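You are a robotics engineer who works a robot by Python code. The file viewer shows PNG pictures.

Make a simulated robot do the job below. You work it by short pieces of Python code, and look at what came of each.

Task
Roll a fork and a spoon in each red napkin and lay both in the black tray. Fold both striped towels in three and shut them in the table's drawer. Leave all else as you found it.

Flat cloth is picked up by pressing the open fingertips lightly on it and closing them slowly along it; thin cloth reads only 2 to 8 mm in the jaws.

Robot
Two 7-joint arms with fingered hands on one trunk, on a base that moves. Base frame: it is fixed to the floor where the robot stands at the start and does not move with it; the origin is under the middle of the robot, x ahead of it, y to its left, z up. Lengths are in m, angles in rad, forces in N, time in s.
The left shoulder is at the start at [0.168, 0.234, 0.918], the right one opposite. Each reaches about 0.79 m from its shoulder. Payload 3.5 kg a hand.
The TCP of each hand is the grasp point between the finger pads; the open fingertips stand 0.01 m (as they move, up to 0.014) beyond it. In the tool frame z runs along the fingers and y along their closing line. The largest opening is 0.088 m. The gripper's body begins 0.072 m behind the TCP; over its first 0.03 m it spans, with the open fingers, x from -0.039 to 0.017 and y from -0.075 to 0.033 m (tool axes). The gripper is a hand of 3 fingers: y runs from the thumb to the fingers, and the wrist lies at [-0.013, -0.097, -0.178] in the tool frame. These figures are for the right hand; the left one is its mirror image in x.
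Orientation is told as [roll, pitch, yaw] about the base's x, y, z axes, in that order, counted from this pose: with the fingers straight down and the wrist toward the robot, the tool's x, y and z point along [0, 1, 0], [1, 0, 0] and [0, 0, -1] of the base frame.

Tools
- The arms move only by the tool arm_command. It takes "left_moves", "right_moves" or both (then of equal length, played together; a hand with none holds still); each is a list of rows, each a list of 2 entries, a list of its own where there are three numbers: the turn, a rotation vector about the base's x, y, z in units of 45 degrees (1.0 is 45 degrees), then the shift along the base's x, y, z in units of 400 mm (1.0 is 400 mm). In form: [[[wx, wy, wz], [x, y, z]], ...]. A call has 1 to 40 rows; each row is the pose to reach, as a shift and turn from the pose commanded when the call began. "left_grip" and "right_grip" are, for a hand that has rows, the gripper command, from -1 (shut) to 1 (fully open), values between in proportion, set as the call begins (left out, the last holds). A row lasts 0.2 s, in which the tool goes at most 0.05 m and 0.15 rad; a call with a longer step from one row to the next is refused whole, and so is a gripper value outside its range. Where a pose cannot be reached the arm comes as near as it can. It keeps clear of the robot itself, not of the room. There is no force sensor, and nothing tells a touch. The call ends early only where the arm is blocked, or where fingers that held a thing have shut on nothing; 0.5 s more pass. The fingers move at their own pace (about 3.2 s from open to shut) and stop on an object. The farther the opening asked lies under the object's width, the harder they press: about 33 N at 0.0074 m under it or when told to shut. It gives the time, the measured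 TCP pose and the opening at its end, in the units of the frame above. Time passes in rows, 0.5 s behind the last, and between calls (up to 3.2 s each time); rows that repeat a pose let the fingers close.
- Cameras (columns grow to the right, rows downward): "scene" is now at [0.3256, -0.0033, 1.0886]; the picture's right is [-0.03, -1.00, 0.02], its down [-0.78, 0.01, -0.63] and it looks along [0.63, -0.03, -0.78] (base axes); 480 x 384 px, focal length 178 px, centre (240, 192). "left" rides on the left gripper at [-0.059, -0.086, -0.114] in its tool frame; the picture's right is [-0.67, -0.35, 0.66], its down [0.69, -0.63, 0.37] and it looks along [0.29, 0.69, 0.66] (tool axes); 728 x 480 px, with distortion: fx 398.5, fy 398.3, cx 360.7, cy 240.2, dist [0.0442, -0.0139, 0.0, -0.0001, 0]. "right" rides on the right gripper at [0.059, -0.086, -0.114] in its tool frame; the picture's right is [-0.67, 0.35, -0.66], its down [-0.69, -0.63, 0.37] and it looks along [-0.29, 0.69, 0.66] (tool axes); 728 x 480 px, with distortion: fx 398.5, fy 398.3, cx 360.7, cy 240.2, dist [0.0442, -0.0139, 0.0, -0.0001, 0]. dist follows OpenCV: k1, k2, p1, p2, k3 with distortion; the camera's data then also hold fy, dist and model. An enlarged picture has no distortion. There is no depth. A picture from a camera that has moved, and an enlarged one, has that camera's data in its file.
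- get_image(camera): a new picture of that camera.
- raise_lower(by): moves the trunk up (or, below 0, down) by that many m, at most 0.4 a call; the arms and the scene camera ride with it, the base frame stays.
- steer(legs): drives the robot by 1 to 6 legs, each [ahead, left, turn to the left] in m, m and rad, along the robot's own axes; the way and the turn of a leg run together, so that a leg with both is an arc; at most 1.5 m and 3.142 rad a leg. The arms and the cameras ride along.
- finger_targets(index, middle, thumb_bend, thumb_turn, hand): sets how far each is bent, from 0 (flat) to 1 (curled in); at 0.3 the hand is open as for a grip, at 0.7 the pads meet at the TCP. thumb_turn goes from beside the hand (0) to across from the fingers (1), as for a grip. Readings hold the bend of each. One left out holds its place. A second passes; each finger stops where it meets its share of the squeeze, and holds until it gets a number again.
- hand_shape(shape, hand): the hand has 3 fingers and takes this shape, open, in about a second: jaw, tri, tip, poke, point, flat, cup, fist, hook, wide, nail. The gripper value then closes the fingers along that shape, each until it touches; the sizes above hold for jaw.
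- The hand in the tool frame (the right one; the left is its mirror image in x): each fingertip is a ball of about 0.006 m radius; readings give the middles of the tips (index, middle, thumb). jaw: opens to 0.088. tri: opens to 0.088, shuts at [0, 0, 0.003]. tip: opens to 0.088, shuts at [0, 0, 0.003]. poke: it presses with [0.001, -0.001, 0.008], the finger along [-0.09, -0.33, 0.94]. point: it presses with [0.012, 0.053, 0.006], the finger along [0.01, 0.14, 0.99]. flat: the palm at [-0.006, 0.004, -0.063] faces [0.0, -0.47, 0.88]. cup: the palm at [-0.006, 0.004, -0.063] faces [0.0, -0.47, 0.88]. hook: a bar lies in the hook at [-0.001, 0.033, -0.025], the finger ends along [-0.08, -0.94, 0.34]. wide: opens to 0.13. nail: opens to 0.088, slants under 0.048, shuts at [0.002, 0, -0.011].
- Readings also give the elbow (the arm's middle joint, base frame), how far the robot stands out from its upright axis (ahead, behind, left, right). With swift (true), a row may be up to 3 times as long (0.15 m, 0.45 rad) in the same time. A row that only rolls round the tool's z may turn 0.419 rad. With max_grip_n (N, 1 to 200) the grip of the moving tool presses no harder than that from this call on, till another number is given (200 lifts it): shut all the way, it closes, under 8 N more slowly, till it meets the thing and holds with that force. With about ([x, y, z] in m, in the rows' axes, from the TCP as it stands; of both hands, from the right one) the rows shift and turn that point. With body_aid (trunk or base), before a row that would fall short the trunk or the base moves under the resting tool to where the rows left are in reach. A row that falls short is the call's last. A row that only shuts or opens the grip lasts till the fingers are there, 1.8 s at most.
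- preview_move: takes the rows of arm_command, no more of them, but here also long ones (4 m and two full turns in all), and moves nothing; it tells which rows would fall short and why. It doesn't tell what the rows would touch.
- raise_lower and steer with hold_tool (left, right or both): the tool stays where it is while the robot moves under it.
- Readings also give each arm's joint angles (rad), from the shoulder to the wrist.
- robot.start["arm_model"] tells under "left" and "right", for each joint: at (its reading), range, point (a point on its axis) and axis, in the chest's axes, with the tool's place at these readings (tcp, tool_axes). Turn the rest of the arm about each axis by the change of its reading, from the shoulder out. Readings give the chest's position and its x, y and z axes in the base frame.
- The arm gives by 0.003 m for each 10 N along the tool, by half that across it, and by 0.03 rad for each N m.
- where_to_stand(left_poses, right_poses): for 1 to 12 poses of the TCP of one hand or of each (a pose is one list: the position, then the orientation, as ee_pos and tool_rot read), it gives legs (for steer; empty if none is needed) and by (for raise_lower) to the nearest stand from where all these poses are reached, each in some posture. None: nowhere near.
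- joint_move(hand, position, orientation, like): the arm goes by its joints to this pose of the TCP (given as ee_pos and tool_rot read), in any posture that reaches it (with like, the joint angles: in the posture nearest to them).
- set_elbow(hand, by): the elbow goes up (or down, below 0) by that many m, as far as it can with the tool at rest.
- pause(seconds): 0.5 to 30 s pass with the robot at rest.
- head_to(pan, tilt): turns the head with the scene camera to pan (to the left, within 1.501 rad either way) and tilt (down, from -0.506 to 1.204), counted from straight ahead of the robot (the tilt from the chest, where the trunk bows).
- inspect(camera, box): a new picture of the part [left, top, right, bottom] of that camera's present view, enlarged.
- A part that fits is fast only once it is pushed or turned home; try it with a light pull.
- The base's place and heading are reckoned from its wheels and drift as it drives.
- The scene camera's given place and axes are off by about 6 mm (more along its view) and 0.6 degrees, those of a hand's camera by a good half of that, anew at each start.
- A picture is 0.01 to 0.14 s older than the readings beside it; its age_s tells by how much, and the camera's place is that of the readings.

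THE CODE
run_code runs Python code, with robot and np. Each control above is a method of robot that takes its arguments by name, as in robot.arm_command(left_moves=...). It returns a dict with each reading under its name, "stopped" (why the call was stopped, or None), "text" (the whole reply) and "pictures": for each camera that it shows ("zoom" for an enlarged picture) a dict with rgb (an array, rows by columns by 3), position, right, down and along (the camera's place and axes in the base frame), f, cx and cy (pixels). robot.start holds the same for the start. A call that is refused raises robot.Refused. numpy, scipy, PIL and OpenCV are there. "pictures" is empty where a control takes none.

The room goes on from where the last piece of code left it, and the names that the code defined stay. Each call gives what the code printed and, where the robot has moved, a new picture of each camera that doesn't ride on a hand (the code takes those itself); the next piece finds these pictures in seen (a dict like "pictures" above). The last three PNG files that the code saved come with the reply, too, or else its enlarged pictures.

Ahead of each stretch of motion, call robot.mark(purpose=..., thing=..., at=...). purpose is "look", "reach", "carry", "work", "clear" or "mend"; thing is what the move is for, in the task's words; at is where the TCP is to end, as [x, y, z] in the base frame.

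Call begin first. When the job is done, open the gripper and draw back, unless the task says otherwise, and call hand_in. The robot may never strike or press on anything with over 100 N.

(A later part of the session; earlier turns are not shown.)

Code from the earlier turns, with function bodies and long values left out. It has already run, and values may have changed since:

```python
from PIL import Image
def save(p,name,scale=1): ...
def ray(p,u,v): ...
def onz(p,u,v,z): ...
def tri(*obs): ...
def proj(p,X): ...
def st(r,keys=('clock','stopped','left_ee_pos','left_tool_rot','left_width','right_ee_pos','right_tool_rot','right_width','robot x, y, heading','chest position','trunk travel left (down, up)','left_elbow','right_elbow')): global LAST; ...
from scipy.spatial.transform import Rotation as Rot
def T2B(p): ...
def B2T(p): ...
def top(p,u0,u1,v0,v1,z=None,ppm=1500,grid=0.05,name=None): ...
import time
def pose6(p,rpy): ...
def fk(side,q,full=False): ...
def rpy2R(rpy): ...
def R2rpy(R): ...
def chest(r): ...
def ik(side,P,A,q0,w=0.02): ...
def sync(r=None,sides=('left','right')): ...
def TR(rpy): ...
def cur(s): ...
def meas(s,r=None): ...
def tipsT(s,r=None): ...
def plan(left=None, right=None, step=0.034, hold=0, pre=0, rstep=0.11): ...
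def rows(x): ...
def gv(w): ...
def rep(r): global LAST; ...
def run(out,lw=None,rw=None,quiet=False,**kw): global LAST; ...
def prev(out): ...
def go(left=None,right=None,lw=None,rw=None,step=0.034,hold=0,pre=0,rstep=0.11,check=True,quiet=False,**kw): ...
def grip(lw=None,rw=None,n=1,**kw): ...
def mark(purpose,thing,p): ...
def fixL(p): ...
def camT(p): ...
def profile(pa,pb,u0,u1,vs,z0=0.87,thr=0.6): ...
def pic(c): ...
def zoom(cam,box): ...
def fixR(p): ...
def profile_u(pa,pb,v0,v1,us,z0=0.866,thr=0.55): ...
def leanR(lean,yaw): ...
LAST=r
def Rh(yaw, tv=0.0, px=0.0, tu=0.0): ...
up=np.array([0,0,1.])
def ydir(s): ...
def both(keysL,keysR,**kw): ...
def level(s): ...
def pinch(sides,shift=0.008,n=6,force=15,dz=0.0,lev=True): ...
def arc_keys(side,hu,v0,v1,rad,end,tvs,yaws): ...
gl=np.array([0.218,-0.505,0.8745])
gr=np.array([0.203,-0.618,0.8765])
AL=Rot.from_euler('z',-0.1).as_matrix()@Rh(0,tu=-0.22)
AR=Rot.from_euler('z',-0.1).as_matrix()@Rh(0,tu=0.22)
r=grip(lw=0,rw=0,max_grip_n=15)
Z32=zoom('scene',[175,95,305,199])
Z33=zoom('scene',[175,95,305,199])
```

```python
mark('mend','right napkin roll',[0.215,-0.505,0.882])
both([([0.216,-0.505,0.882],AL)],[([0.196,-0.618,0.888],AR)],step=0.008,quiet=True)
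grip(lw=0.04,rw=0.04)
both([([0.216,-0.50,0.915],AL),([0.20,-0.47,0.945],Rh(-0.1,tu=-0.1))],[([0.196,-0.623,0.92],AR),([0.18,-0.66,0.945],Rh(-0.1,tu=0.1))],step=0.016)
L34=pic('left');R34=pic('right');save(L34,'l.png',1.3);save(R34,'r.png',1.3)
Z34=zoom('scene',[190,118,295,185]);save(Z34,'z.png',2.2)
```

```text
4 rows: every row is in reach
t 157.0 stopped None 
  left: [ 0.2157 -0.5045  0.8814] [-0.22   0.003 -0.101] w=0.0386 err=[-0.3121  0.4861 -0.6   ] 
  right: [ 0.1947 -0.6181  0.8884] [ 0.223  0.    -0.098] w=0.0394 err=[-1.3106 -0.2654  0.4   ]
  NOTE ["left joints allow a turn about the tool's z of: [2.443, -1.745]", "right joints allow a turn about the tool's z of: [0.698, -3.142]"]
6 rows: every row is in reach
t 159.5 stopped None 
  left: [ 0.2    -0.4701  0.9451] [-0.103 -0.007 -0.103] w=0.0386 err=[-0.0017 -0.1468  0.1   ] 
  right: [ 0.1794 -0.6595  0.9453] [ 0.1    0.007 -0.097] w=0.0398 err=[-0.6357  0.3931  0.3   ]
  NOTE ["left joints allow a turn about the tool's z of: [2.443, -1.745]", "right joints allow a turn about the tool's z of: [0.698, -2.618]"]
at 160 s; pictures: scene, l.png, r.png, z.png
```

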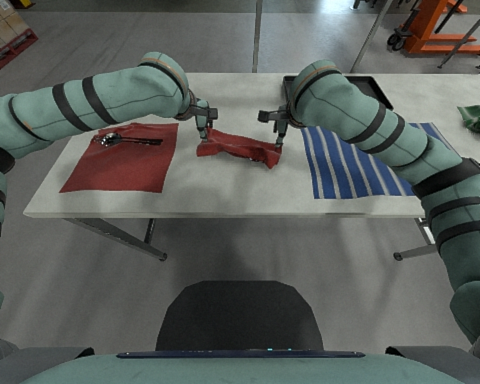

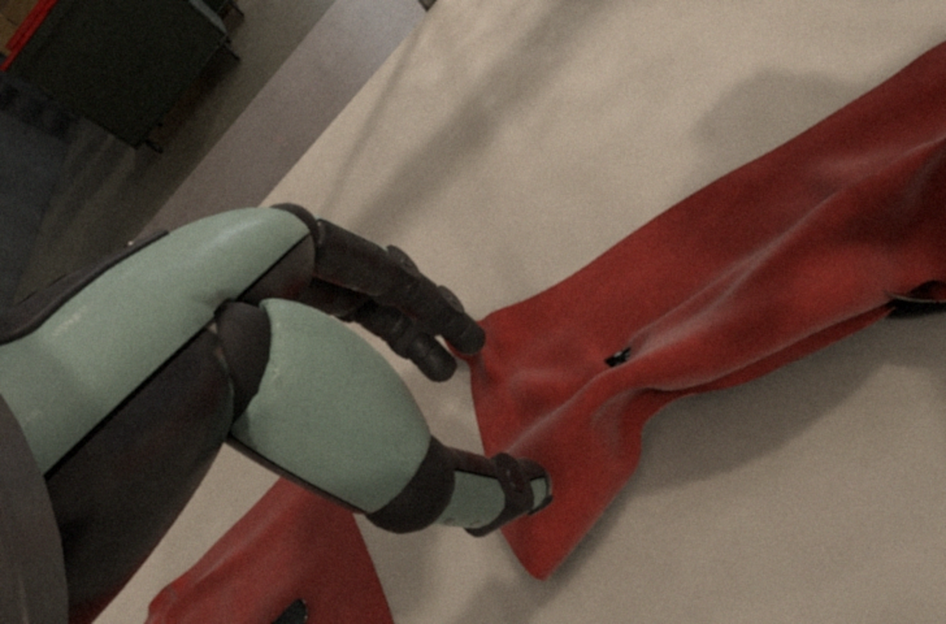

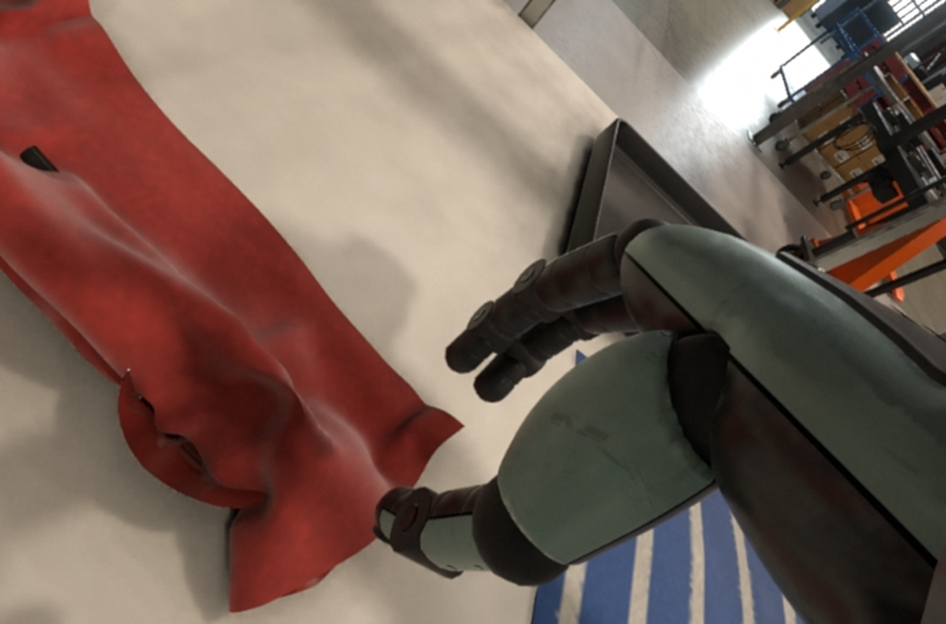

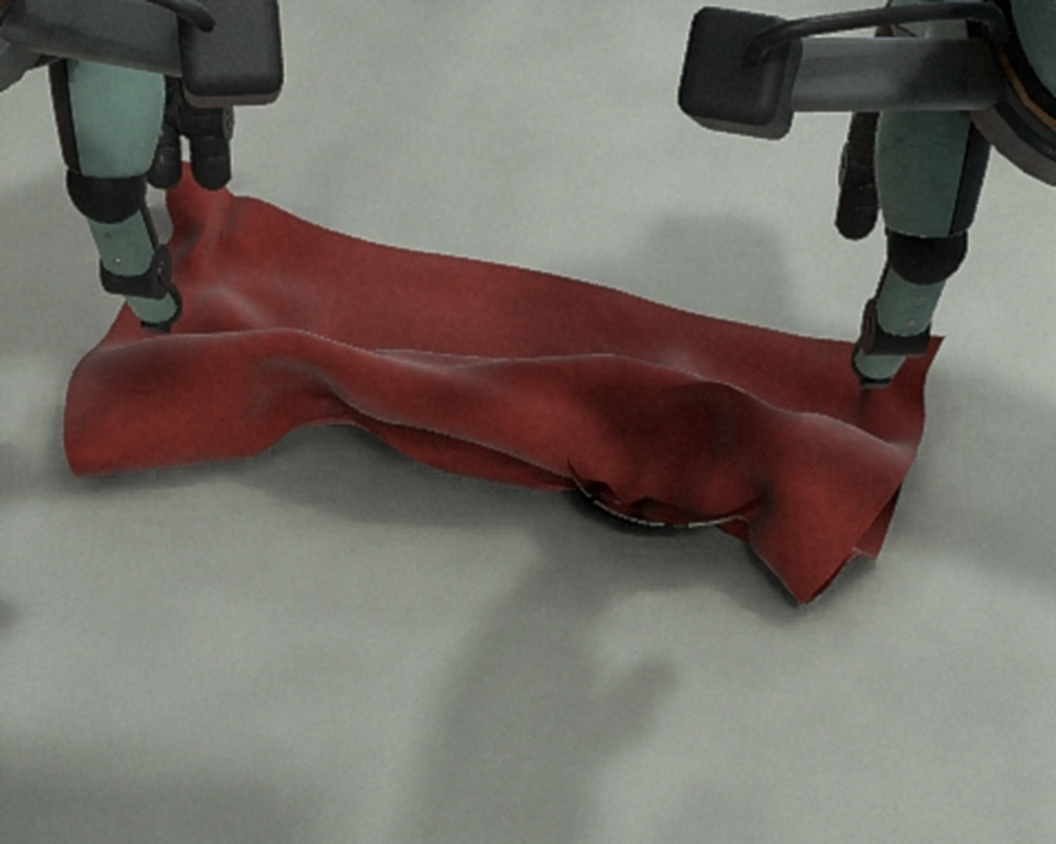

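```python
l34,r34=fixL(L34),fixR(R34)
ims=[top(p,0.12,0.35,-0.72,-0.39,ppm=2200,z=0.864,grid=0.02) for p in(Z34,l34,r34)]
Image.fromarray(np.vstack(ims)).save('a.png')
```

```text
at 160 s; pictures: a.png
```

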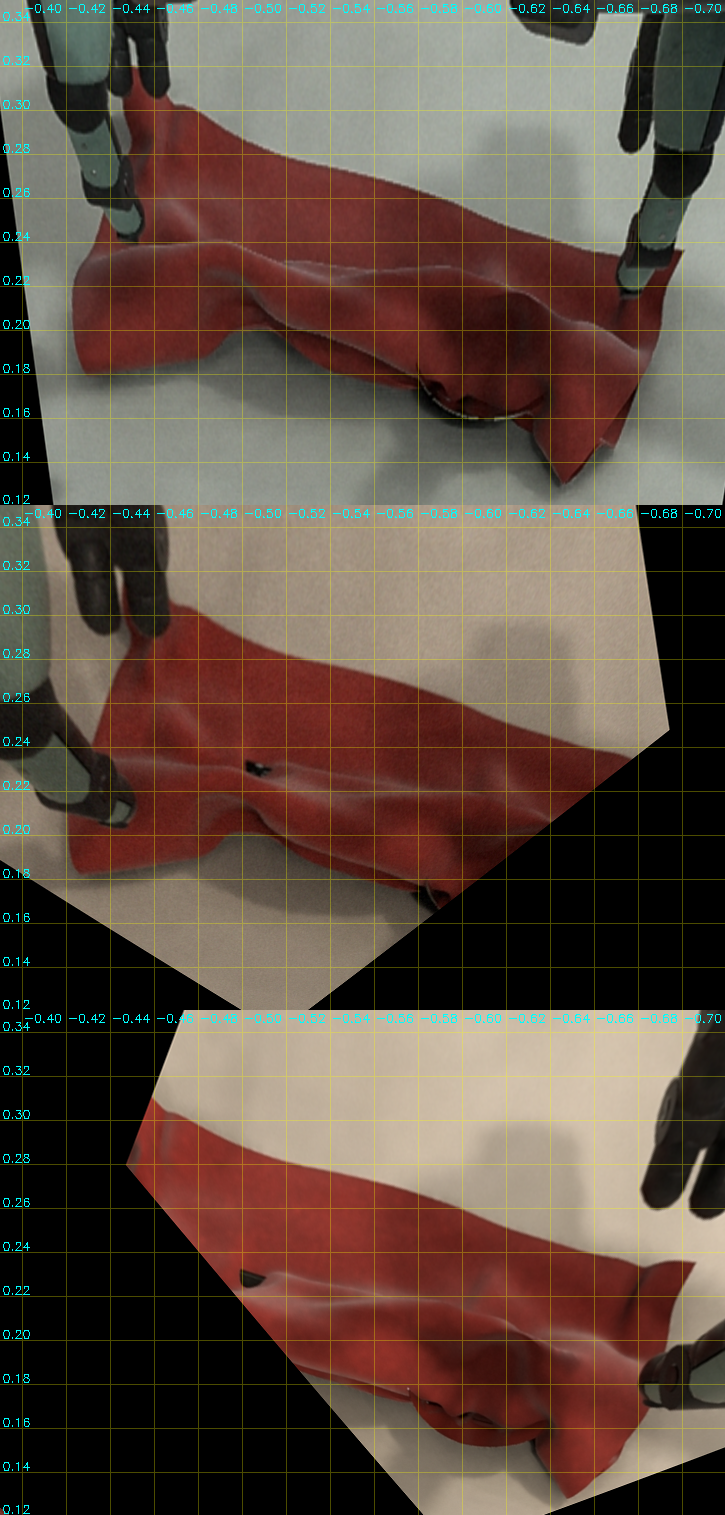

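```python
gl=np.array([0.277,-0.473,0.868]);gr=np.array([0.222,-0.667,0.868])
AL=Rh(-1.4,tv=-0.06,px=-0.015);AR=Rh(1.25,tv=-0.04,px=-0.025)
mark('mend','right red napkin',gl)
both([(gl+0.028*up,AL),(gl,AL)],[(gr+0.028*up,AR),(gr,AR)],lw=0.03,rw=0.03,step=[0.02,0.008],rstep=0.125)
print(tipsT('left'),tipsT('right'))
save(pic('left'),'l0.png');
pinch(['left','right'],shift=0.008)
pl,pr=cur('left')[0],cur('right')[0]
both([(pl+[-0.015,0,0.035],Rh(-1.4,tv=-0.1))],[(pr+[-0.01,0,0.035],Rh(1.3,tv=-0.1))],step=0.012)
save(pic('left'),'l.png');save(pic('right'),'r.png')
Z35=zoom('scene',[175,95,305,199]);save(Z35,'z.png',2)
```

```text
17 rows: every row is in reach
t 163.4 stopped None 
  left: [ 0.2756 -0.4735  0.8708] [ 0.058 -0.026 -1.403] w=0.0296 err=[-1.3373 -0.7021  2.8   ] 
  right: [ 0.2204 -0.6672  0.8718] [-0.037 -0.035  1.25 ] w=0.0277 err=[-1.5615 -0.3725  3.8   ]
  NOTE ["left joints allow a turn about the tool's z of: [0.524, -2.618]", "right joints allow a turn about the tool's z of: [2.618, -1.571]"]
[[ 0.2745 -0.4947  0.8673]
 [ 0.2878 -0.4931  0.8687]
 [ 0.2724 -0.4529  0.867 ]] [[ 0.2219 -0.6463  0.8689]
 [ 0.2357 -0.6499  0.8688]
 [ 0.2137 -0.6866  0.8678]]
t 165.4 stopped None 
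  left: [ 0.2781 -0.4818  0.8716] [ 0.058 -0.024 -1.405] w=0.0 err=[-0.1836 -0.9239  3.6   ] 
  right: [ 0.2231 -0.6594  0.8713] [-0.042 -0.019  1.25 ] w=0.0 err=[-1.3869 -0.1056  3.3   ]
  NOTE ["left joints allow a turn about the tool's z of: [0.524, -2.618]", "right joints allow a turn about the tool's z of: [2.618, -1.396]"]
left [[-0.0069, 0.0002, 0.0029], [0.0084, 0.0019, 0.0037], [0.0001, -0.01, 0.0046]] [0.7, 0.71, 0.7, 1.0]
right [[0.0049, -0.0032, 0.001], [-0.0096, 0.0011, 0.0038], [-0.0015, -0.0073, 0.0026]] [0.72, 0.71, 0.7, 1.0]
4 rows: every row is in reach
t 166.9 stopped None 
  left: [ 0.2631 -0.481   0.9035] [ 0.094 -0.019 -1.403] w=0.0 err=[-0.2827 -0.1027  0.5   ] 
  right: [ 0.2139 -0.6595  0.9032] [-0.098 -0.024  1.299] w=0.0 err=[-0.553  -0.1581  0.2   ]
  NOTE ["left joints allow a turn about the tool's z of: [0.873, -2.443]", "right joints allow a turn about the tool's z of: [1.92, -1.571]"]
at 167 s; pictures: scene, l.png, r.png, z.png
```

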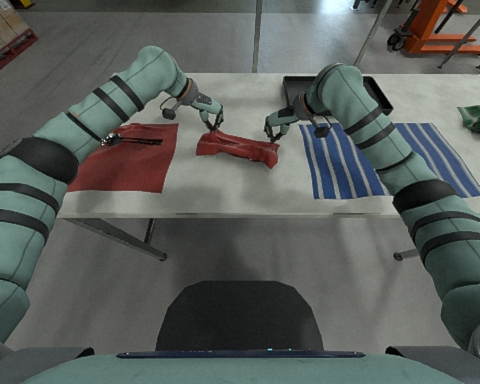

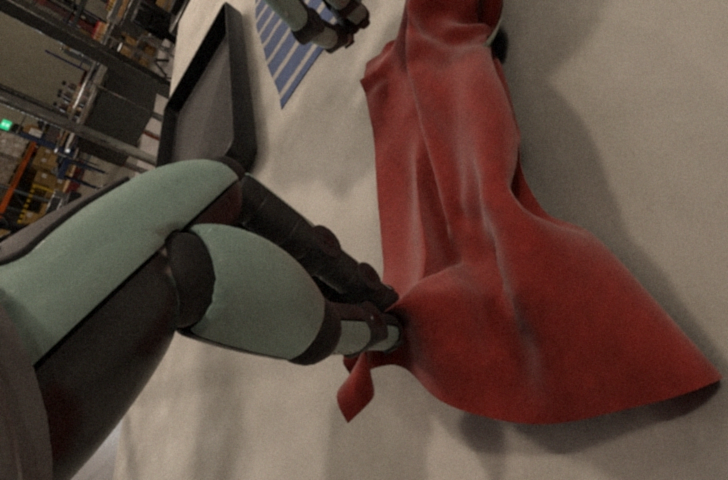

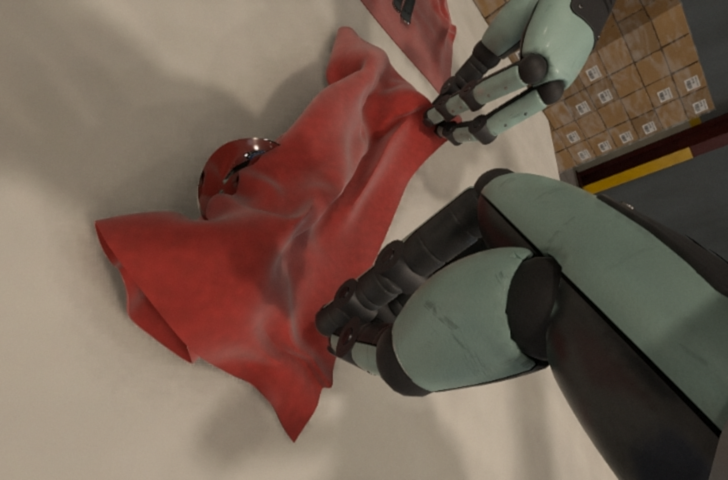

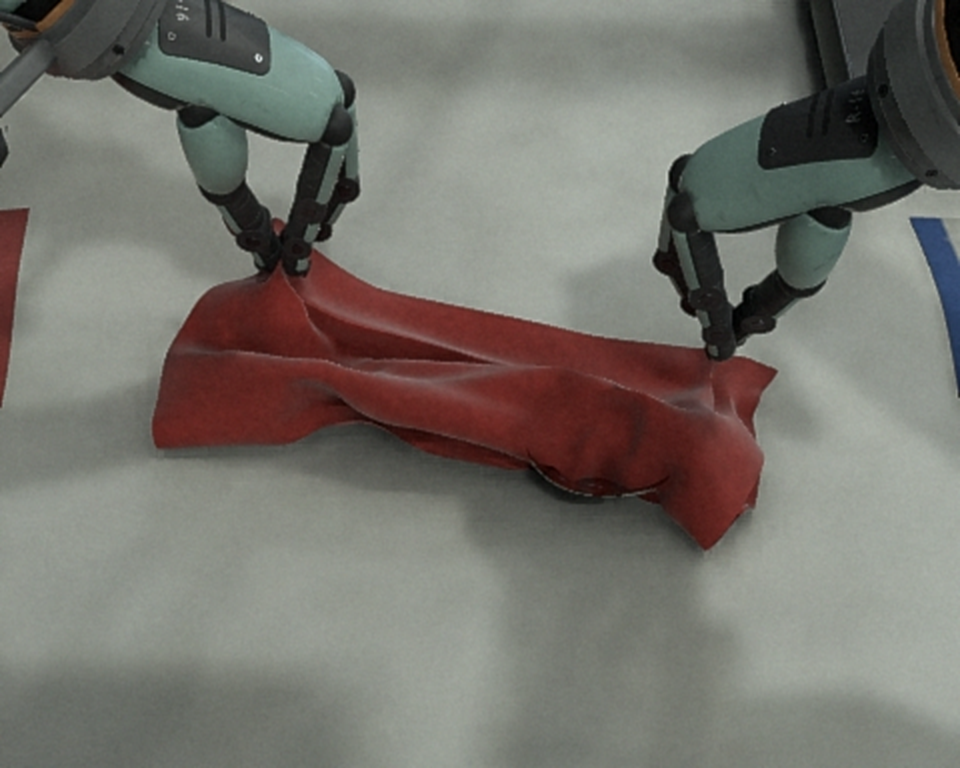

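```python
R35=pic('right');top(fixR(R35),0.14,0.28,-0.73,-0.58,ppm=4000,z=0.864,grid=0.01,name='a.png')
gr=np.array([0.224,-0.662,0.8665]);AR=Rh(1.3,tv=-0.04,px=0.0)
mark('mend','right red napkin',gr)
go(right=[(gr+0.018*up,AR),(gr,AR)],rw=0.036,step=[0.005,0.007])
print(tipsT('right'))
save(pic('right'),'r.png')
```

```text
7 rows: every row is in reach
t 169.3 stopped None 
  left: [ 0.2623 -0.4805  0.9034] [ 0.094 -0.019 -1.403] w=0.0 err=[-1.0827  0.2973  0.4   ] 
  right: [ 0.2232 -0.6611  0.8706] [-0.038 -0.016  1.297] w=0.0367 err=[-0.8745  0.8311  4.1   ]
  NOTE ["right joints allow a turn about the tool's z of: [2.618, -1.396]"]
[[ 0.2252 -0.6367  0.8675]
 [ 0.2399 -0.6406  0.8673]
 [ 0.217  -0.6852  0.8685]]
at 170 s; pictures: scene, a.png, r.png
```

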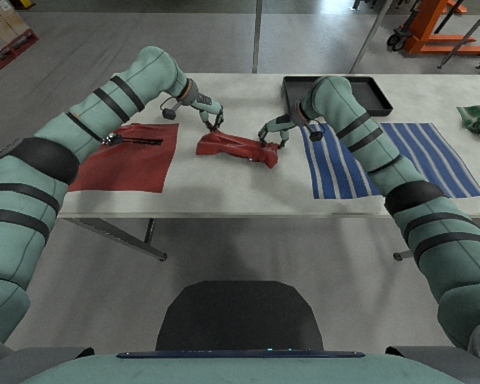

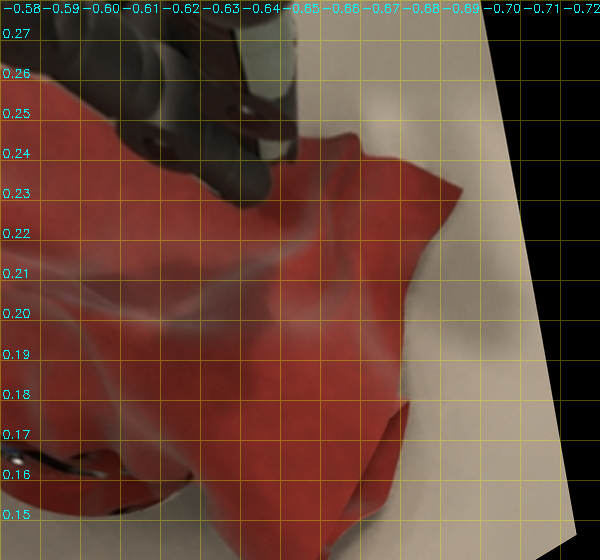

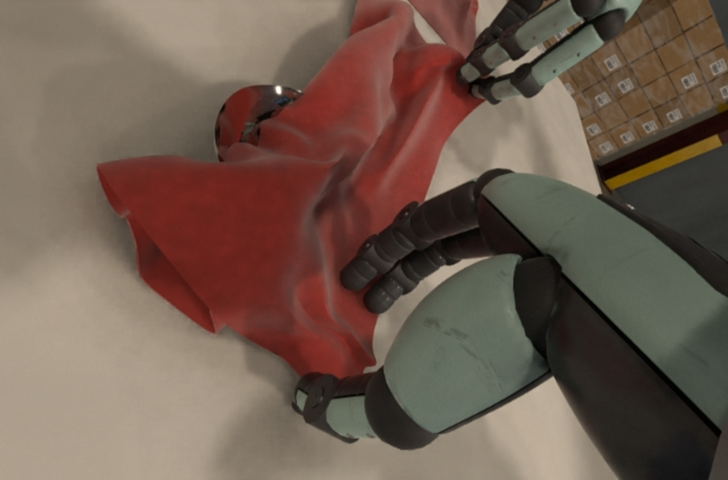

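```python
pinch(['right'],shift=0.003,n=7)
pr=cur('right')[0]
go(right=[(pr+[-0.01,0,0.036],Rh(1.3,tv=-0.1))],step=0.012)
save(pic('right'),'r.png')
Z35=zoom('scene',[175,95,305,199]);save(Z35,'z.png',2)
```

```text
t 172.1 stopped None 
  left: [ 0.2622 -0.481   0.9037] [ 0.094 -0.019 -1.403] w=0.0 err=[-1.1827 -0.2027  0.7   ] 
  right: [ 0.2236 -0.6597  0.8723] [-0.044 -0.026  1.299] w=0.0 err=[-1.1394 -0.7327  5.8   ]
  NOTE ["right joints allow a turn about the tool's z of: [2.618, -1.396]"]
right [[0.0056, 0.0006, 0.0032], [-0.0101, 0.0, 0.0048], [-0.0006, -0.0107, 0.0047]] [0.71, 0.71, 0.32, 1.0]
4 rows: every row is in reach
t 173.5 stopped None 
  left: [ 0.2631 -0.4807  0.9032] [ 0.094 -0.019 -1.403] w=0.0 err=[-0.2827  0.1973  0.2   ] 
  right: [ 0.214  -0.659   0.9028] [-0.092 -0.028  1.299] w=0.0 err=[-0.8055  0.0148  0.3   ]
  NOTE ["right joints allow a turn about the tool's z of: [1.92, -1.571]"]
at 174 s; pictures: scene, r.png, z.png
```

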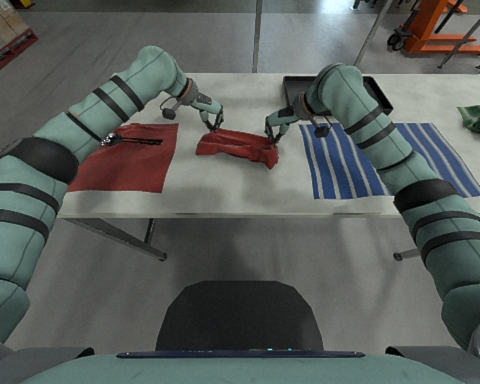

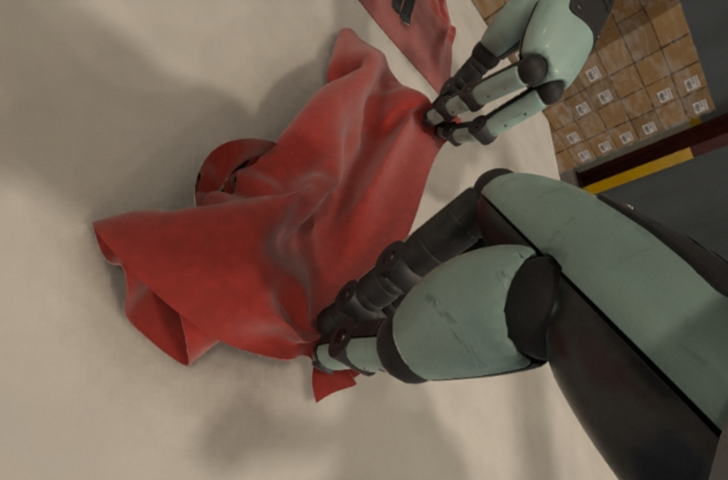

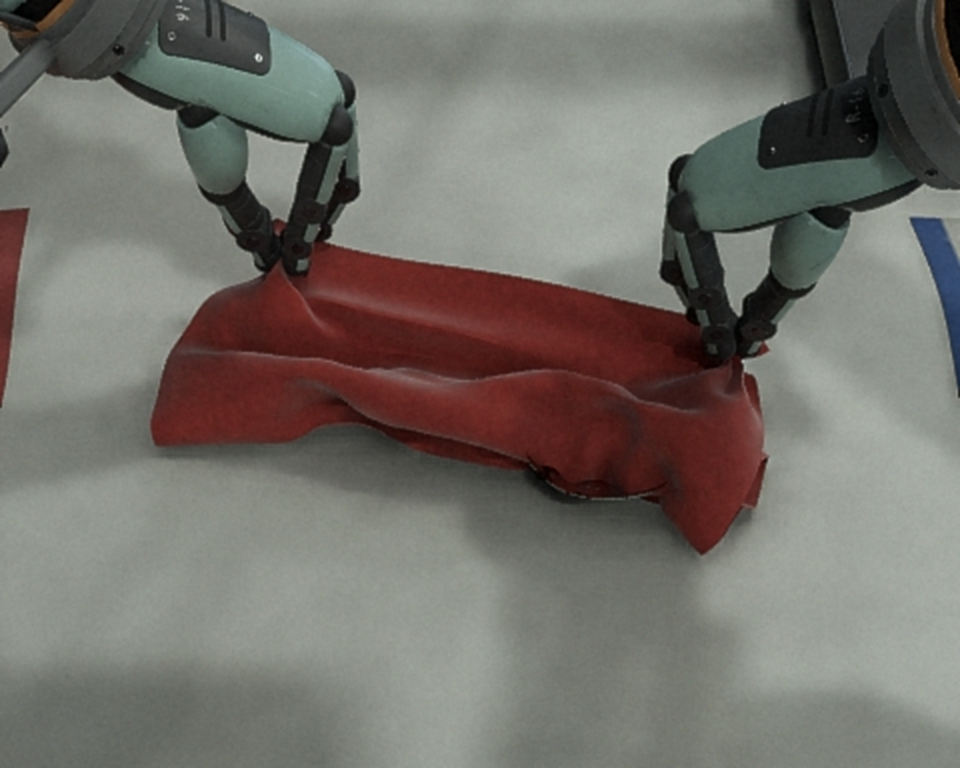

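```python
mark('mend','right red napkin',[0.14,-0.47,0.935])
both([([0.225,-0.476,0.94],Rh(-1.45,tv=-0.15)),([0.18,-0.47,0.95],Rh(-1.5,tv=-0.2)),([0.135,-0.465,0.935],Rh(-1.5,tv=-0.25))],
     [([0.19,-0.66,0.94],Rh(1.38,tv=-0.15)),([0.15,-0.66,0.95],Rh(1.45,tv=-0.2)),([0.11,-0.658,0.935],Rh(1.5,tv=-0.25))],step=0.015)
save(pic('left'),'l.png');save(pic('right'),'r.png')
Z36=zoom('scene',[175,105,305,209]);save(Z36,'z.png',2)
```

```text
10 rows: every row is in reach
t 176.1 stopped None 
  left: [ 0.1342 -0.4653  0.9352] [ 0.25  -0.019 -1.502] w=0.0 err=[-0.7573 -0.3552  0.2   ] 
  right: [ 0.1088 -0.6574  0.9356] [-0.248 -0.019  1.505] w=0.0 err=[-1.2685  0.4386  0.6   ]
  NOTE ["left joints allow a turn about the tool's z of: [4.189, -1.92]", "right joints allow a turn about the tool's z of: [1.571, -4.189]"]
at 176 s; pictures: scene, l.png, r.png, z.png
```

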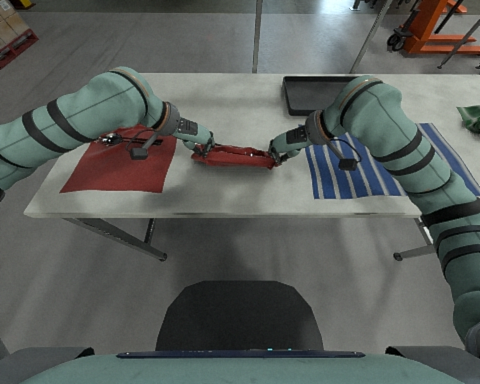

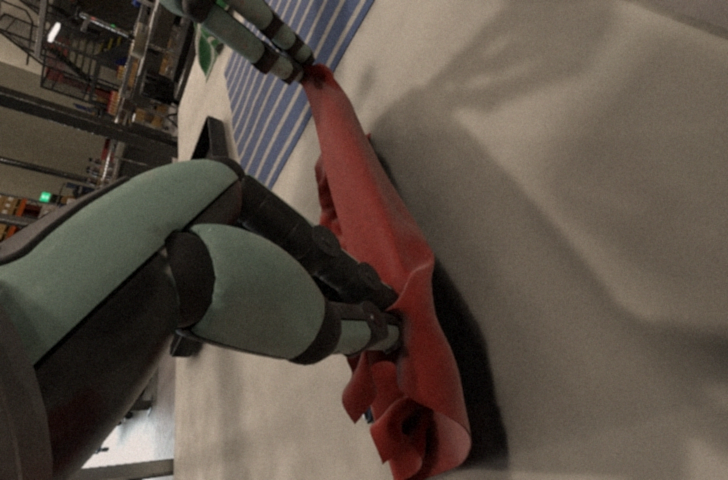

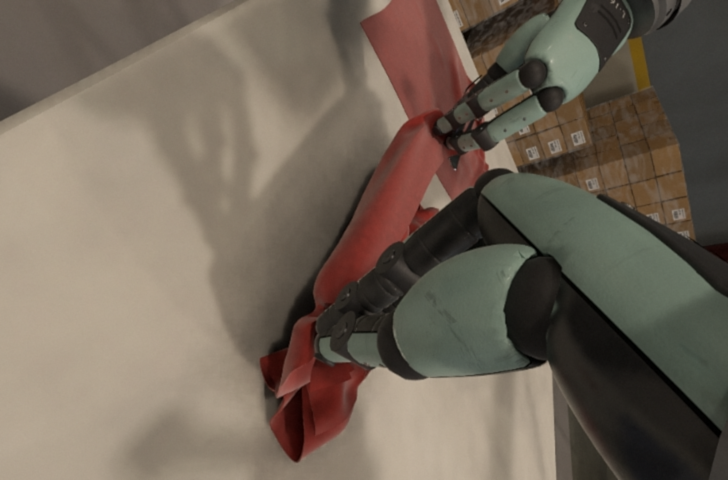

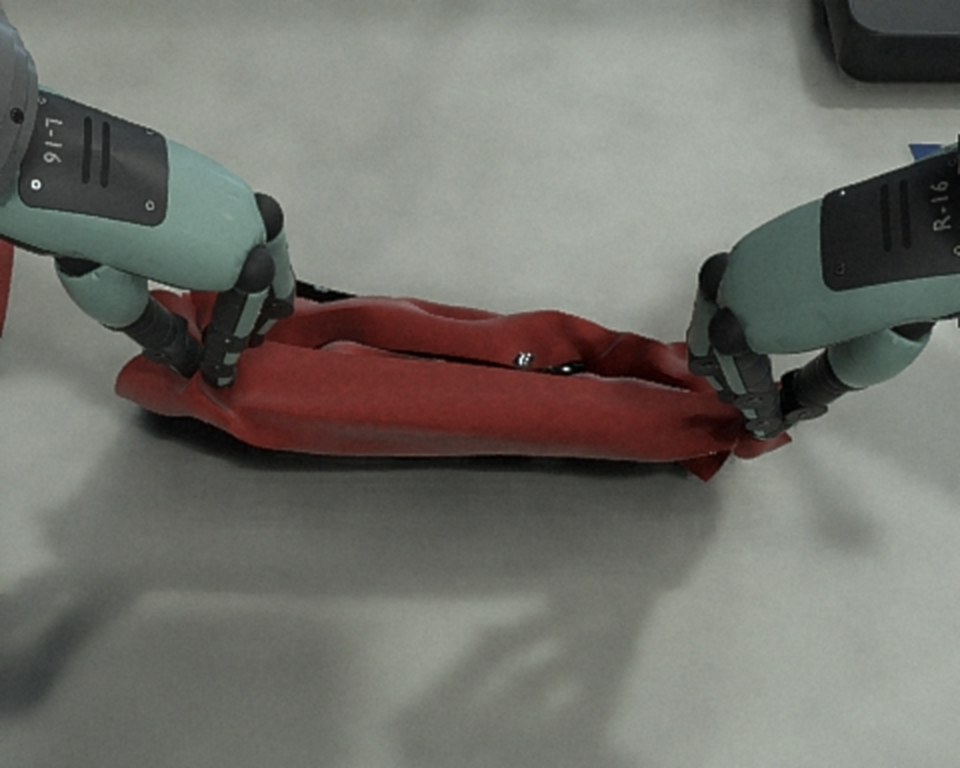

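```python
mark('mend','right red napkin',[0.062,-0.46,0.878])
both([([0.09,-0.46,0.905],Rh(-1.52,tv=-0.3)),([0.062,-0.458,0.879],Rh(-1.52,tv=-0.3))],
     [([0.07,-0.656,0.905],Rh(1.52,tv=-0.3)),([0.042,-0.655,0.879],Rh(1.52,tv=-0.3))],step=0.013)
save(pic('left'),'l.png');save(pic('right'),'r.png')
Z37=zoom('scene',[180,125,300,215]);save(Z37,'z.png',2.2)
```

```text
8 rows: every row is in reach
t 178.5 stopped None 
  left: [ 0.0613 -0.4583  0.879 ] [ 0.295 -0.019 -1.518] w=0.0 err=[-0.6362 -0.3325  0.    ] 
  right: [ 0.0407 -0.654   0.8797] [-0.295 -0.016  1.526] w=0.0 err=[-1.3734  0.8612  0.7   ]
  NOTE ["left joints allow a turn about the tool's z of: [4.363, -2.094]", "right joints allow a turn about the tool's z of: [0.524, -4.538]"]
at 179 s; pictures: scene, l.png, r.png, z.png
```

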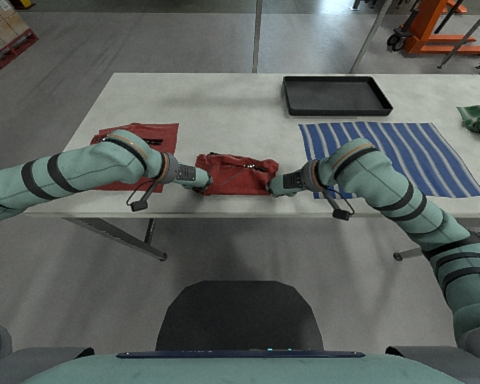

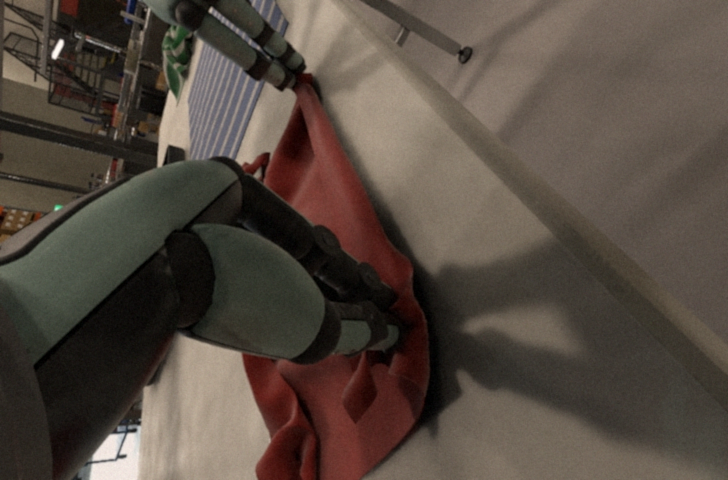

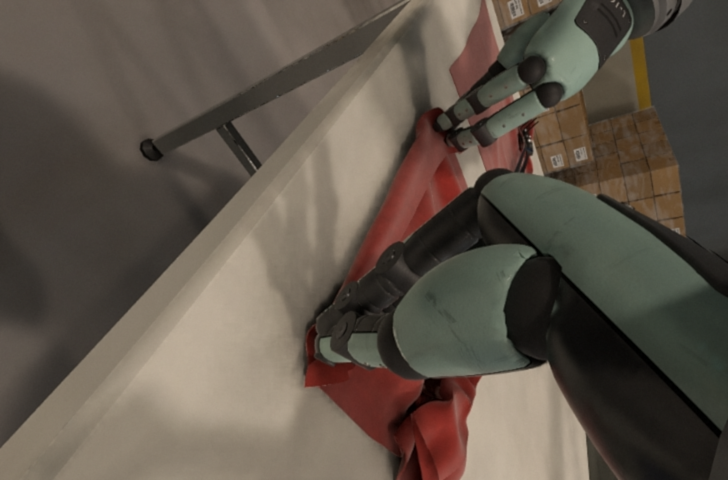

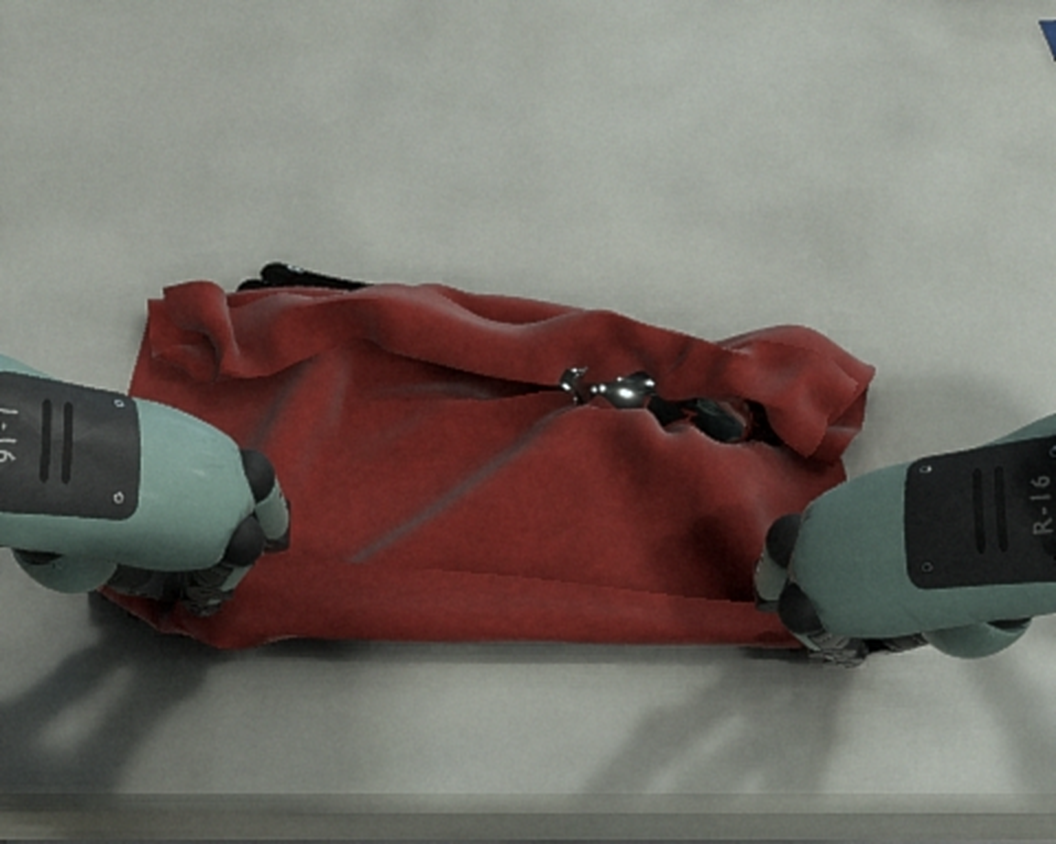

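```python
mark('mend','right red napkin',[0.17,-0.46,1.02])
both([([0.10,-0.46,0.93],Rh(-1.52,tv=-0.2)),([0.16,-0.46,0.985],Rh(-1.52,tv=-0.1)),([0.17,-0.46,1.025],Rh(-1.52,tv=-0.1))],
     [([0.085,-0.657,0.93],Rh(1.52,tv=-0.2)),([0.155,-0.659,0.985],Rh(1.52,tv=-0.1)),([0.17,-0.659,1.025],Rh(1.52,tv=-0.1))],step=0.02,hold=2)
save(pic('left'),'l.png');save(pic('right'),'r.png')
Z38=zoom('scene',[170,80,310,192]);save(Z38,'z.png',2.2)
```

```text
12 rows: every row is in reach
t 182.1 stopped None 
  left: [ 0.1698 -0.461   1.0251] [ 0.103 -0.01  -1.522] w=0.0 err=[-0.0524 -1.0383  0.1   ] 
  right: [ 0.1694 -0.6586  1.0256] [-0.096 -0.007  1.519] w=0.0 err=[-0.687   0.3472  0.6   ]
  NOTE ["left joints allow a turn about the tool's z of: [0.873, -2.967]", "right joints allow a turn about the tool's z of: [2.967, -0.873]"]
at 182 s; pictures: scene, l.png, r.png, z.png
```

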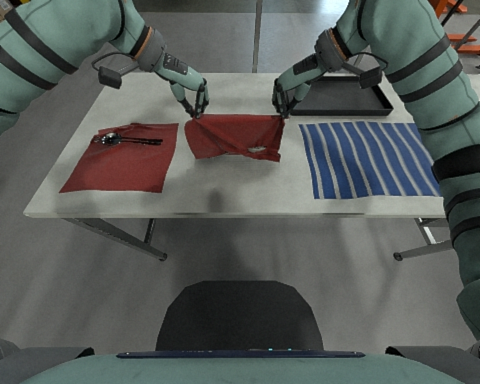

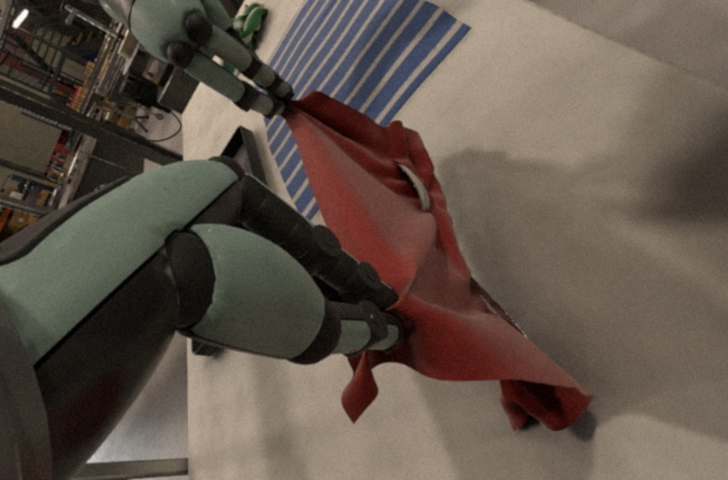

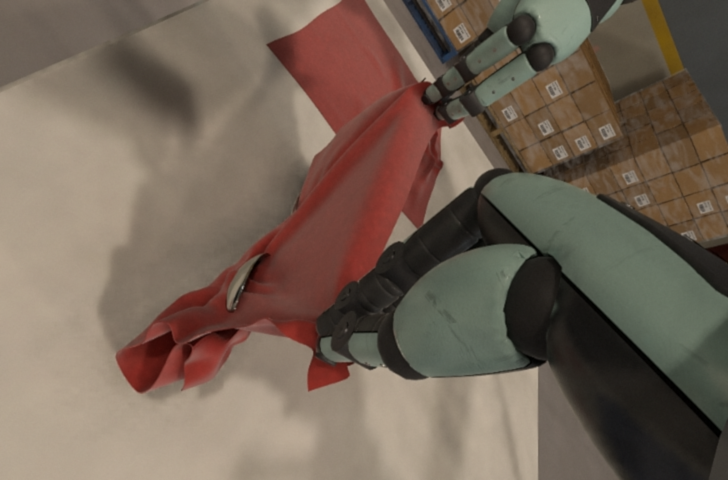

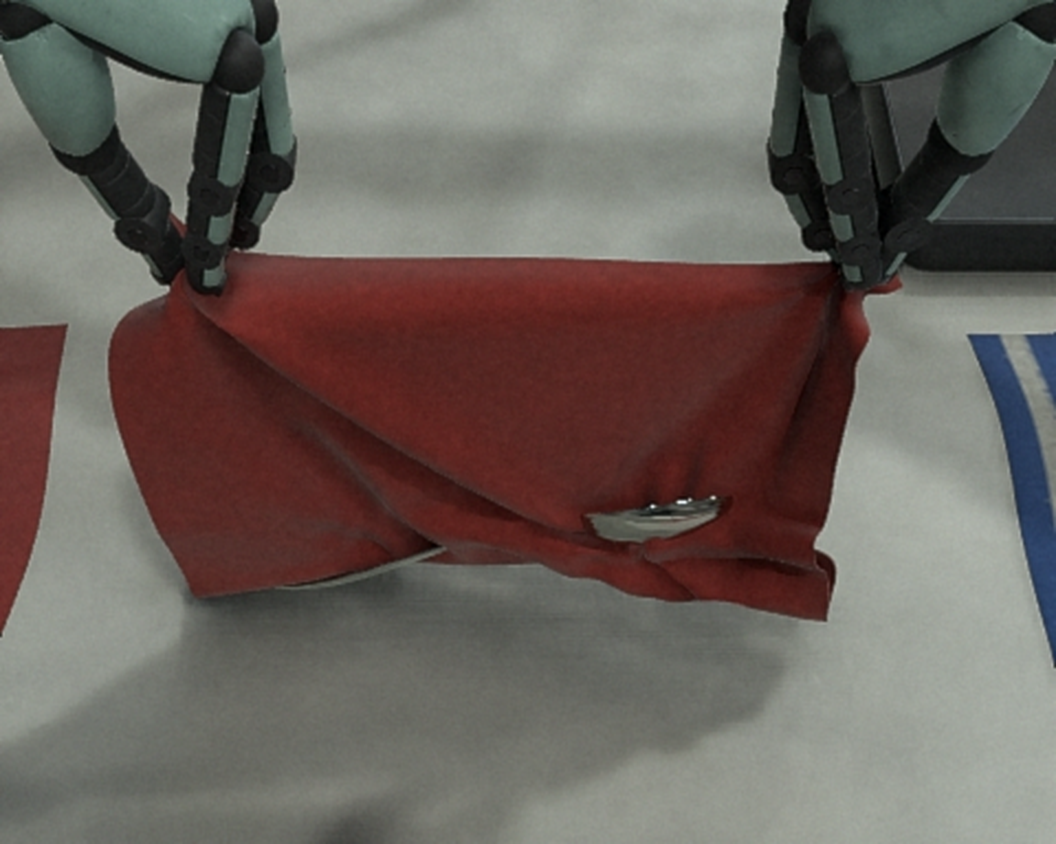

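```python
t0=time.time()
save(zoom('left',[370,100,620,450]),'l.png',1.5)
save(zoom('right',[100,180,360,410]),'r.png',1.5)
save(zoom('scene',[200,130,290,175]),'z.png',2.2)
print(time.time()-t0)
```

```text
3.1563096046447754
at 182 s; pictures: l.png, r.png, z.png
```

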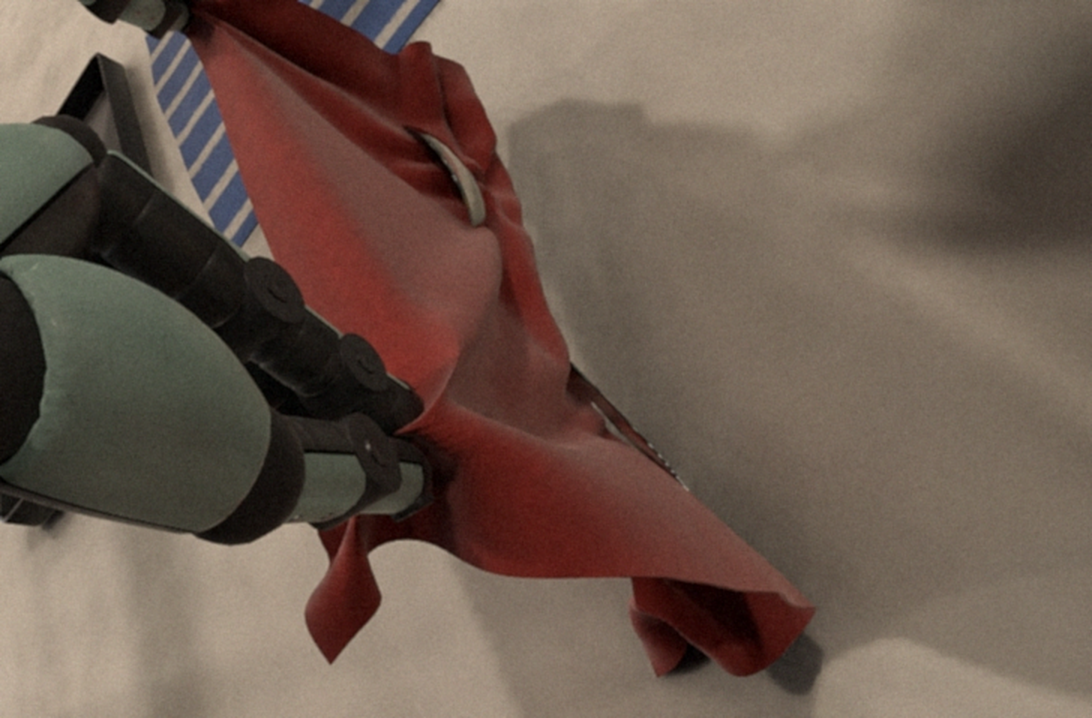

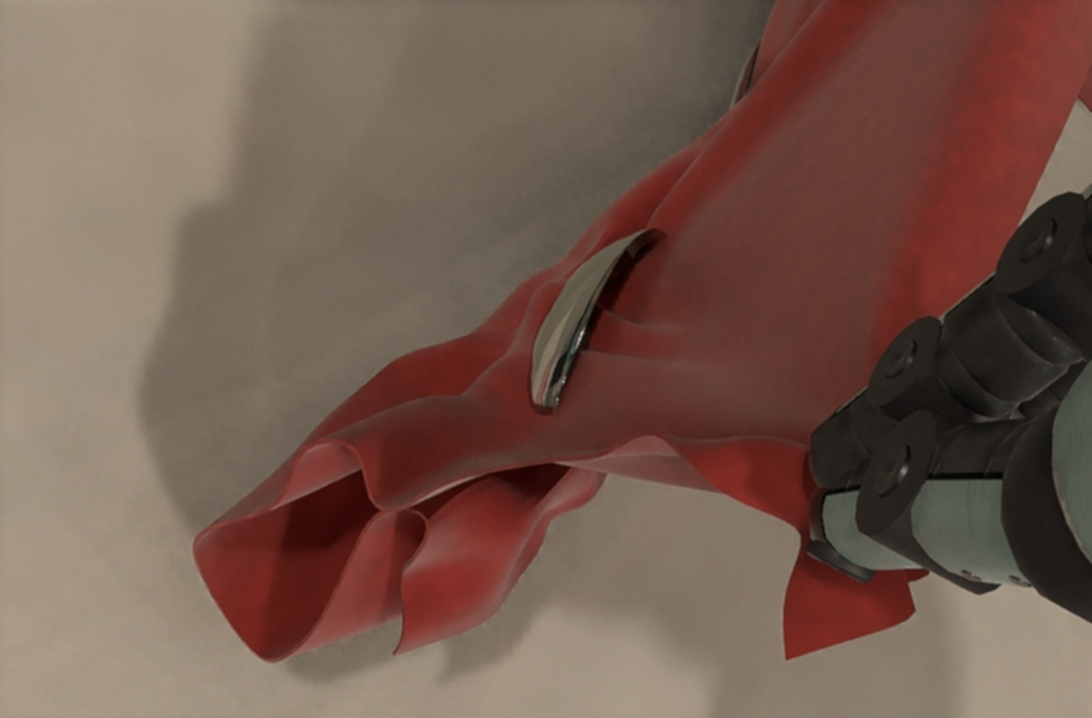

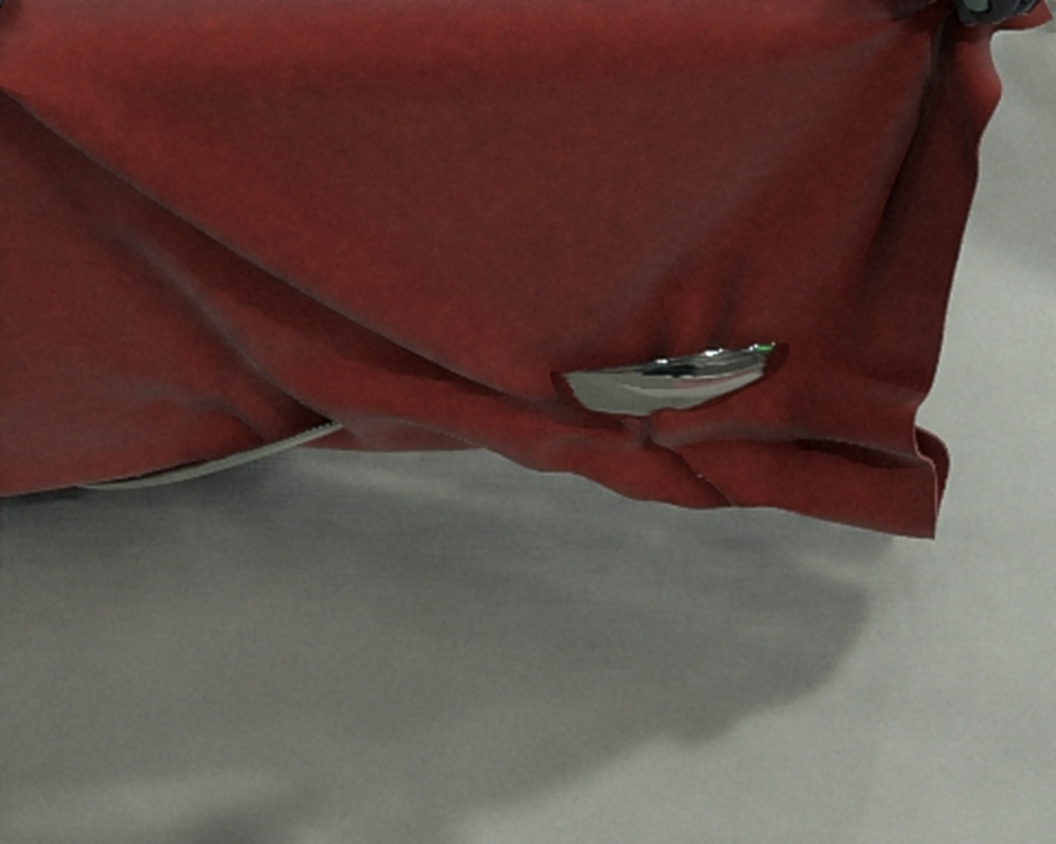

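```python
mark('mend','right red napkin',[0.07,-0.46,0.885])
both([([0.15,-0.46,0.975],Rh(-1.52,tv=-0.1)),([0.10,-0.46,0.92],Rh(-1.52,tv=-0.2)),([0.068,-0.46,0.885],Rh(-1.52,tv=-0.25))],
     [([0.148,-0.659,0.975],Rh(1.52,tv=-0.1)),([0.098,-0.658,0.92],Rh(1.52,tv=-0.2)),([0.066,-0.657,0.885],Rh(1.52,tv=-0.25))],step=0.022,quiet=True)
grip(lw=0.022)
go(left=[([0.075,-0.455,0.92],Rh(-1.45,tv=-0.2)),([0.19,-0.44,0.93],Rh(-0.7))],step=[0.018,0.03])
L39=pic('left');save(L39,'l.png',1.3);R39=pic('right')
Z39=zoom('scene',[180,115,300,205]);save(Z39,'z.png',2.2)
```

```text
9 rows: every row is in reach
t 185.9 stopped None 
  left: [ 0.0675 -0.46    0.8853] [ 0.244 -0.014 -1.518] w=0.0222 err=[-0.5261 -0.0342  0.3   ] 
  right: [ 0.0654 -0.6567  0.8858] [-0.246 -0.01   1.522] w=0.0 err=[-0.6444  0.1941  0.8   ]
  NOTE ["left joints allow a turn about the tool's z of: [4.363, -2.269]"]
10 rows: every row is in reach
t 188.3 stopped None 
  left: [ 0.19   -0.4398  0.93  ] [ 0.002  0.004 -0.702] w=0.0226 err=[-0.0253  0.1988  0.    ] 
  right: [ 0.0655 -0.6568  0.8857] [-0.246 -0.01   1.522] w=0.0 err=[-0.5444  0.0941  0.7   ]
  NOTE ["left joints allow a turn about the tool's z of: [1.745, -1.571]"]
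at 188 s; pictures: scene, l.png, z.png
```

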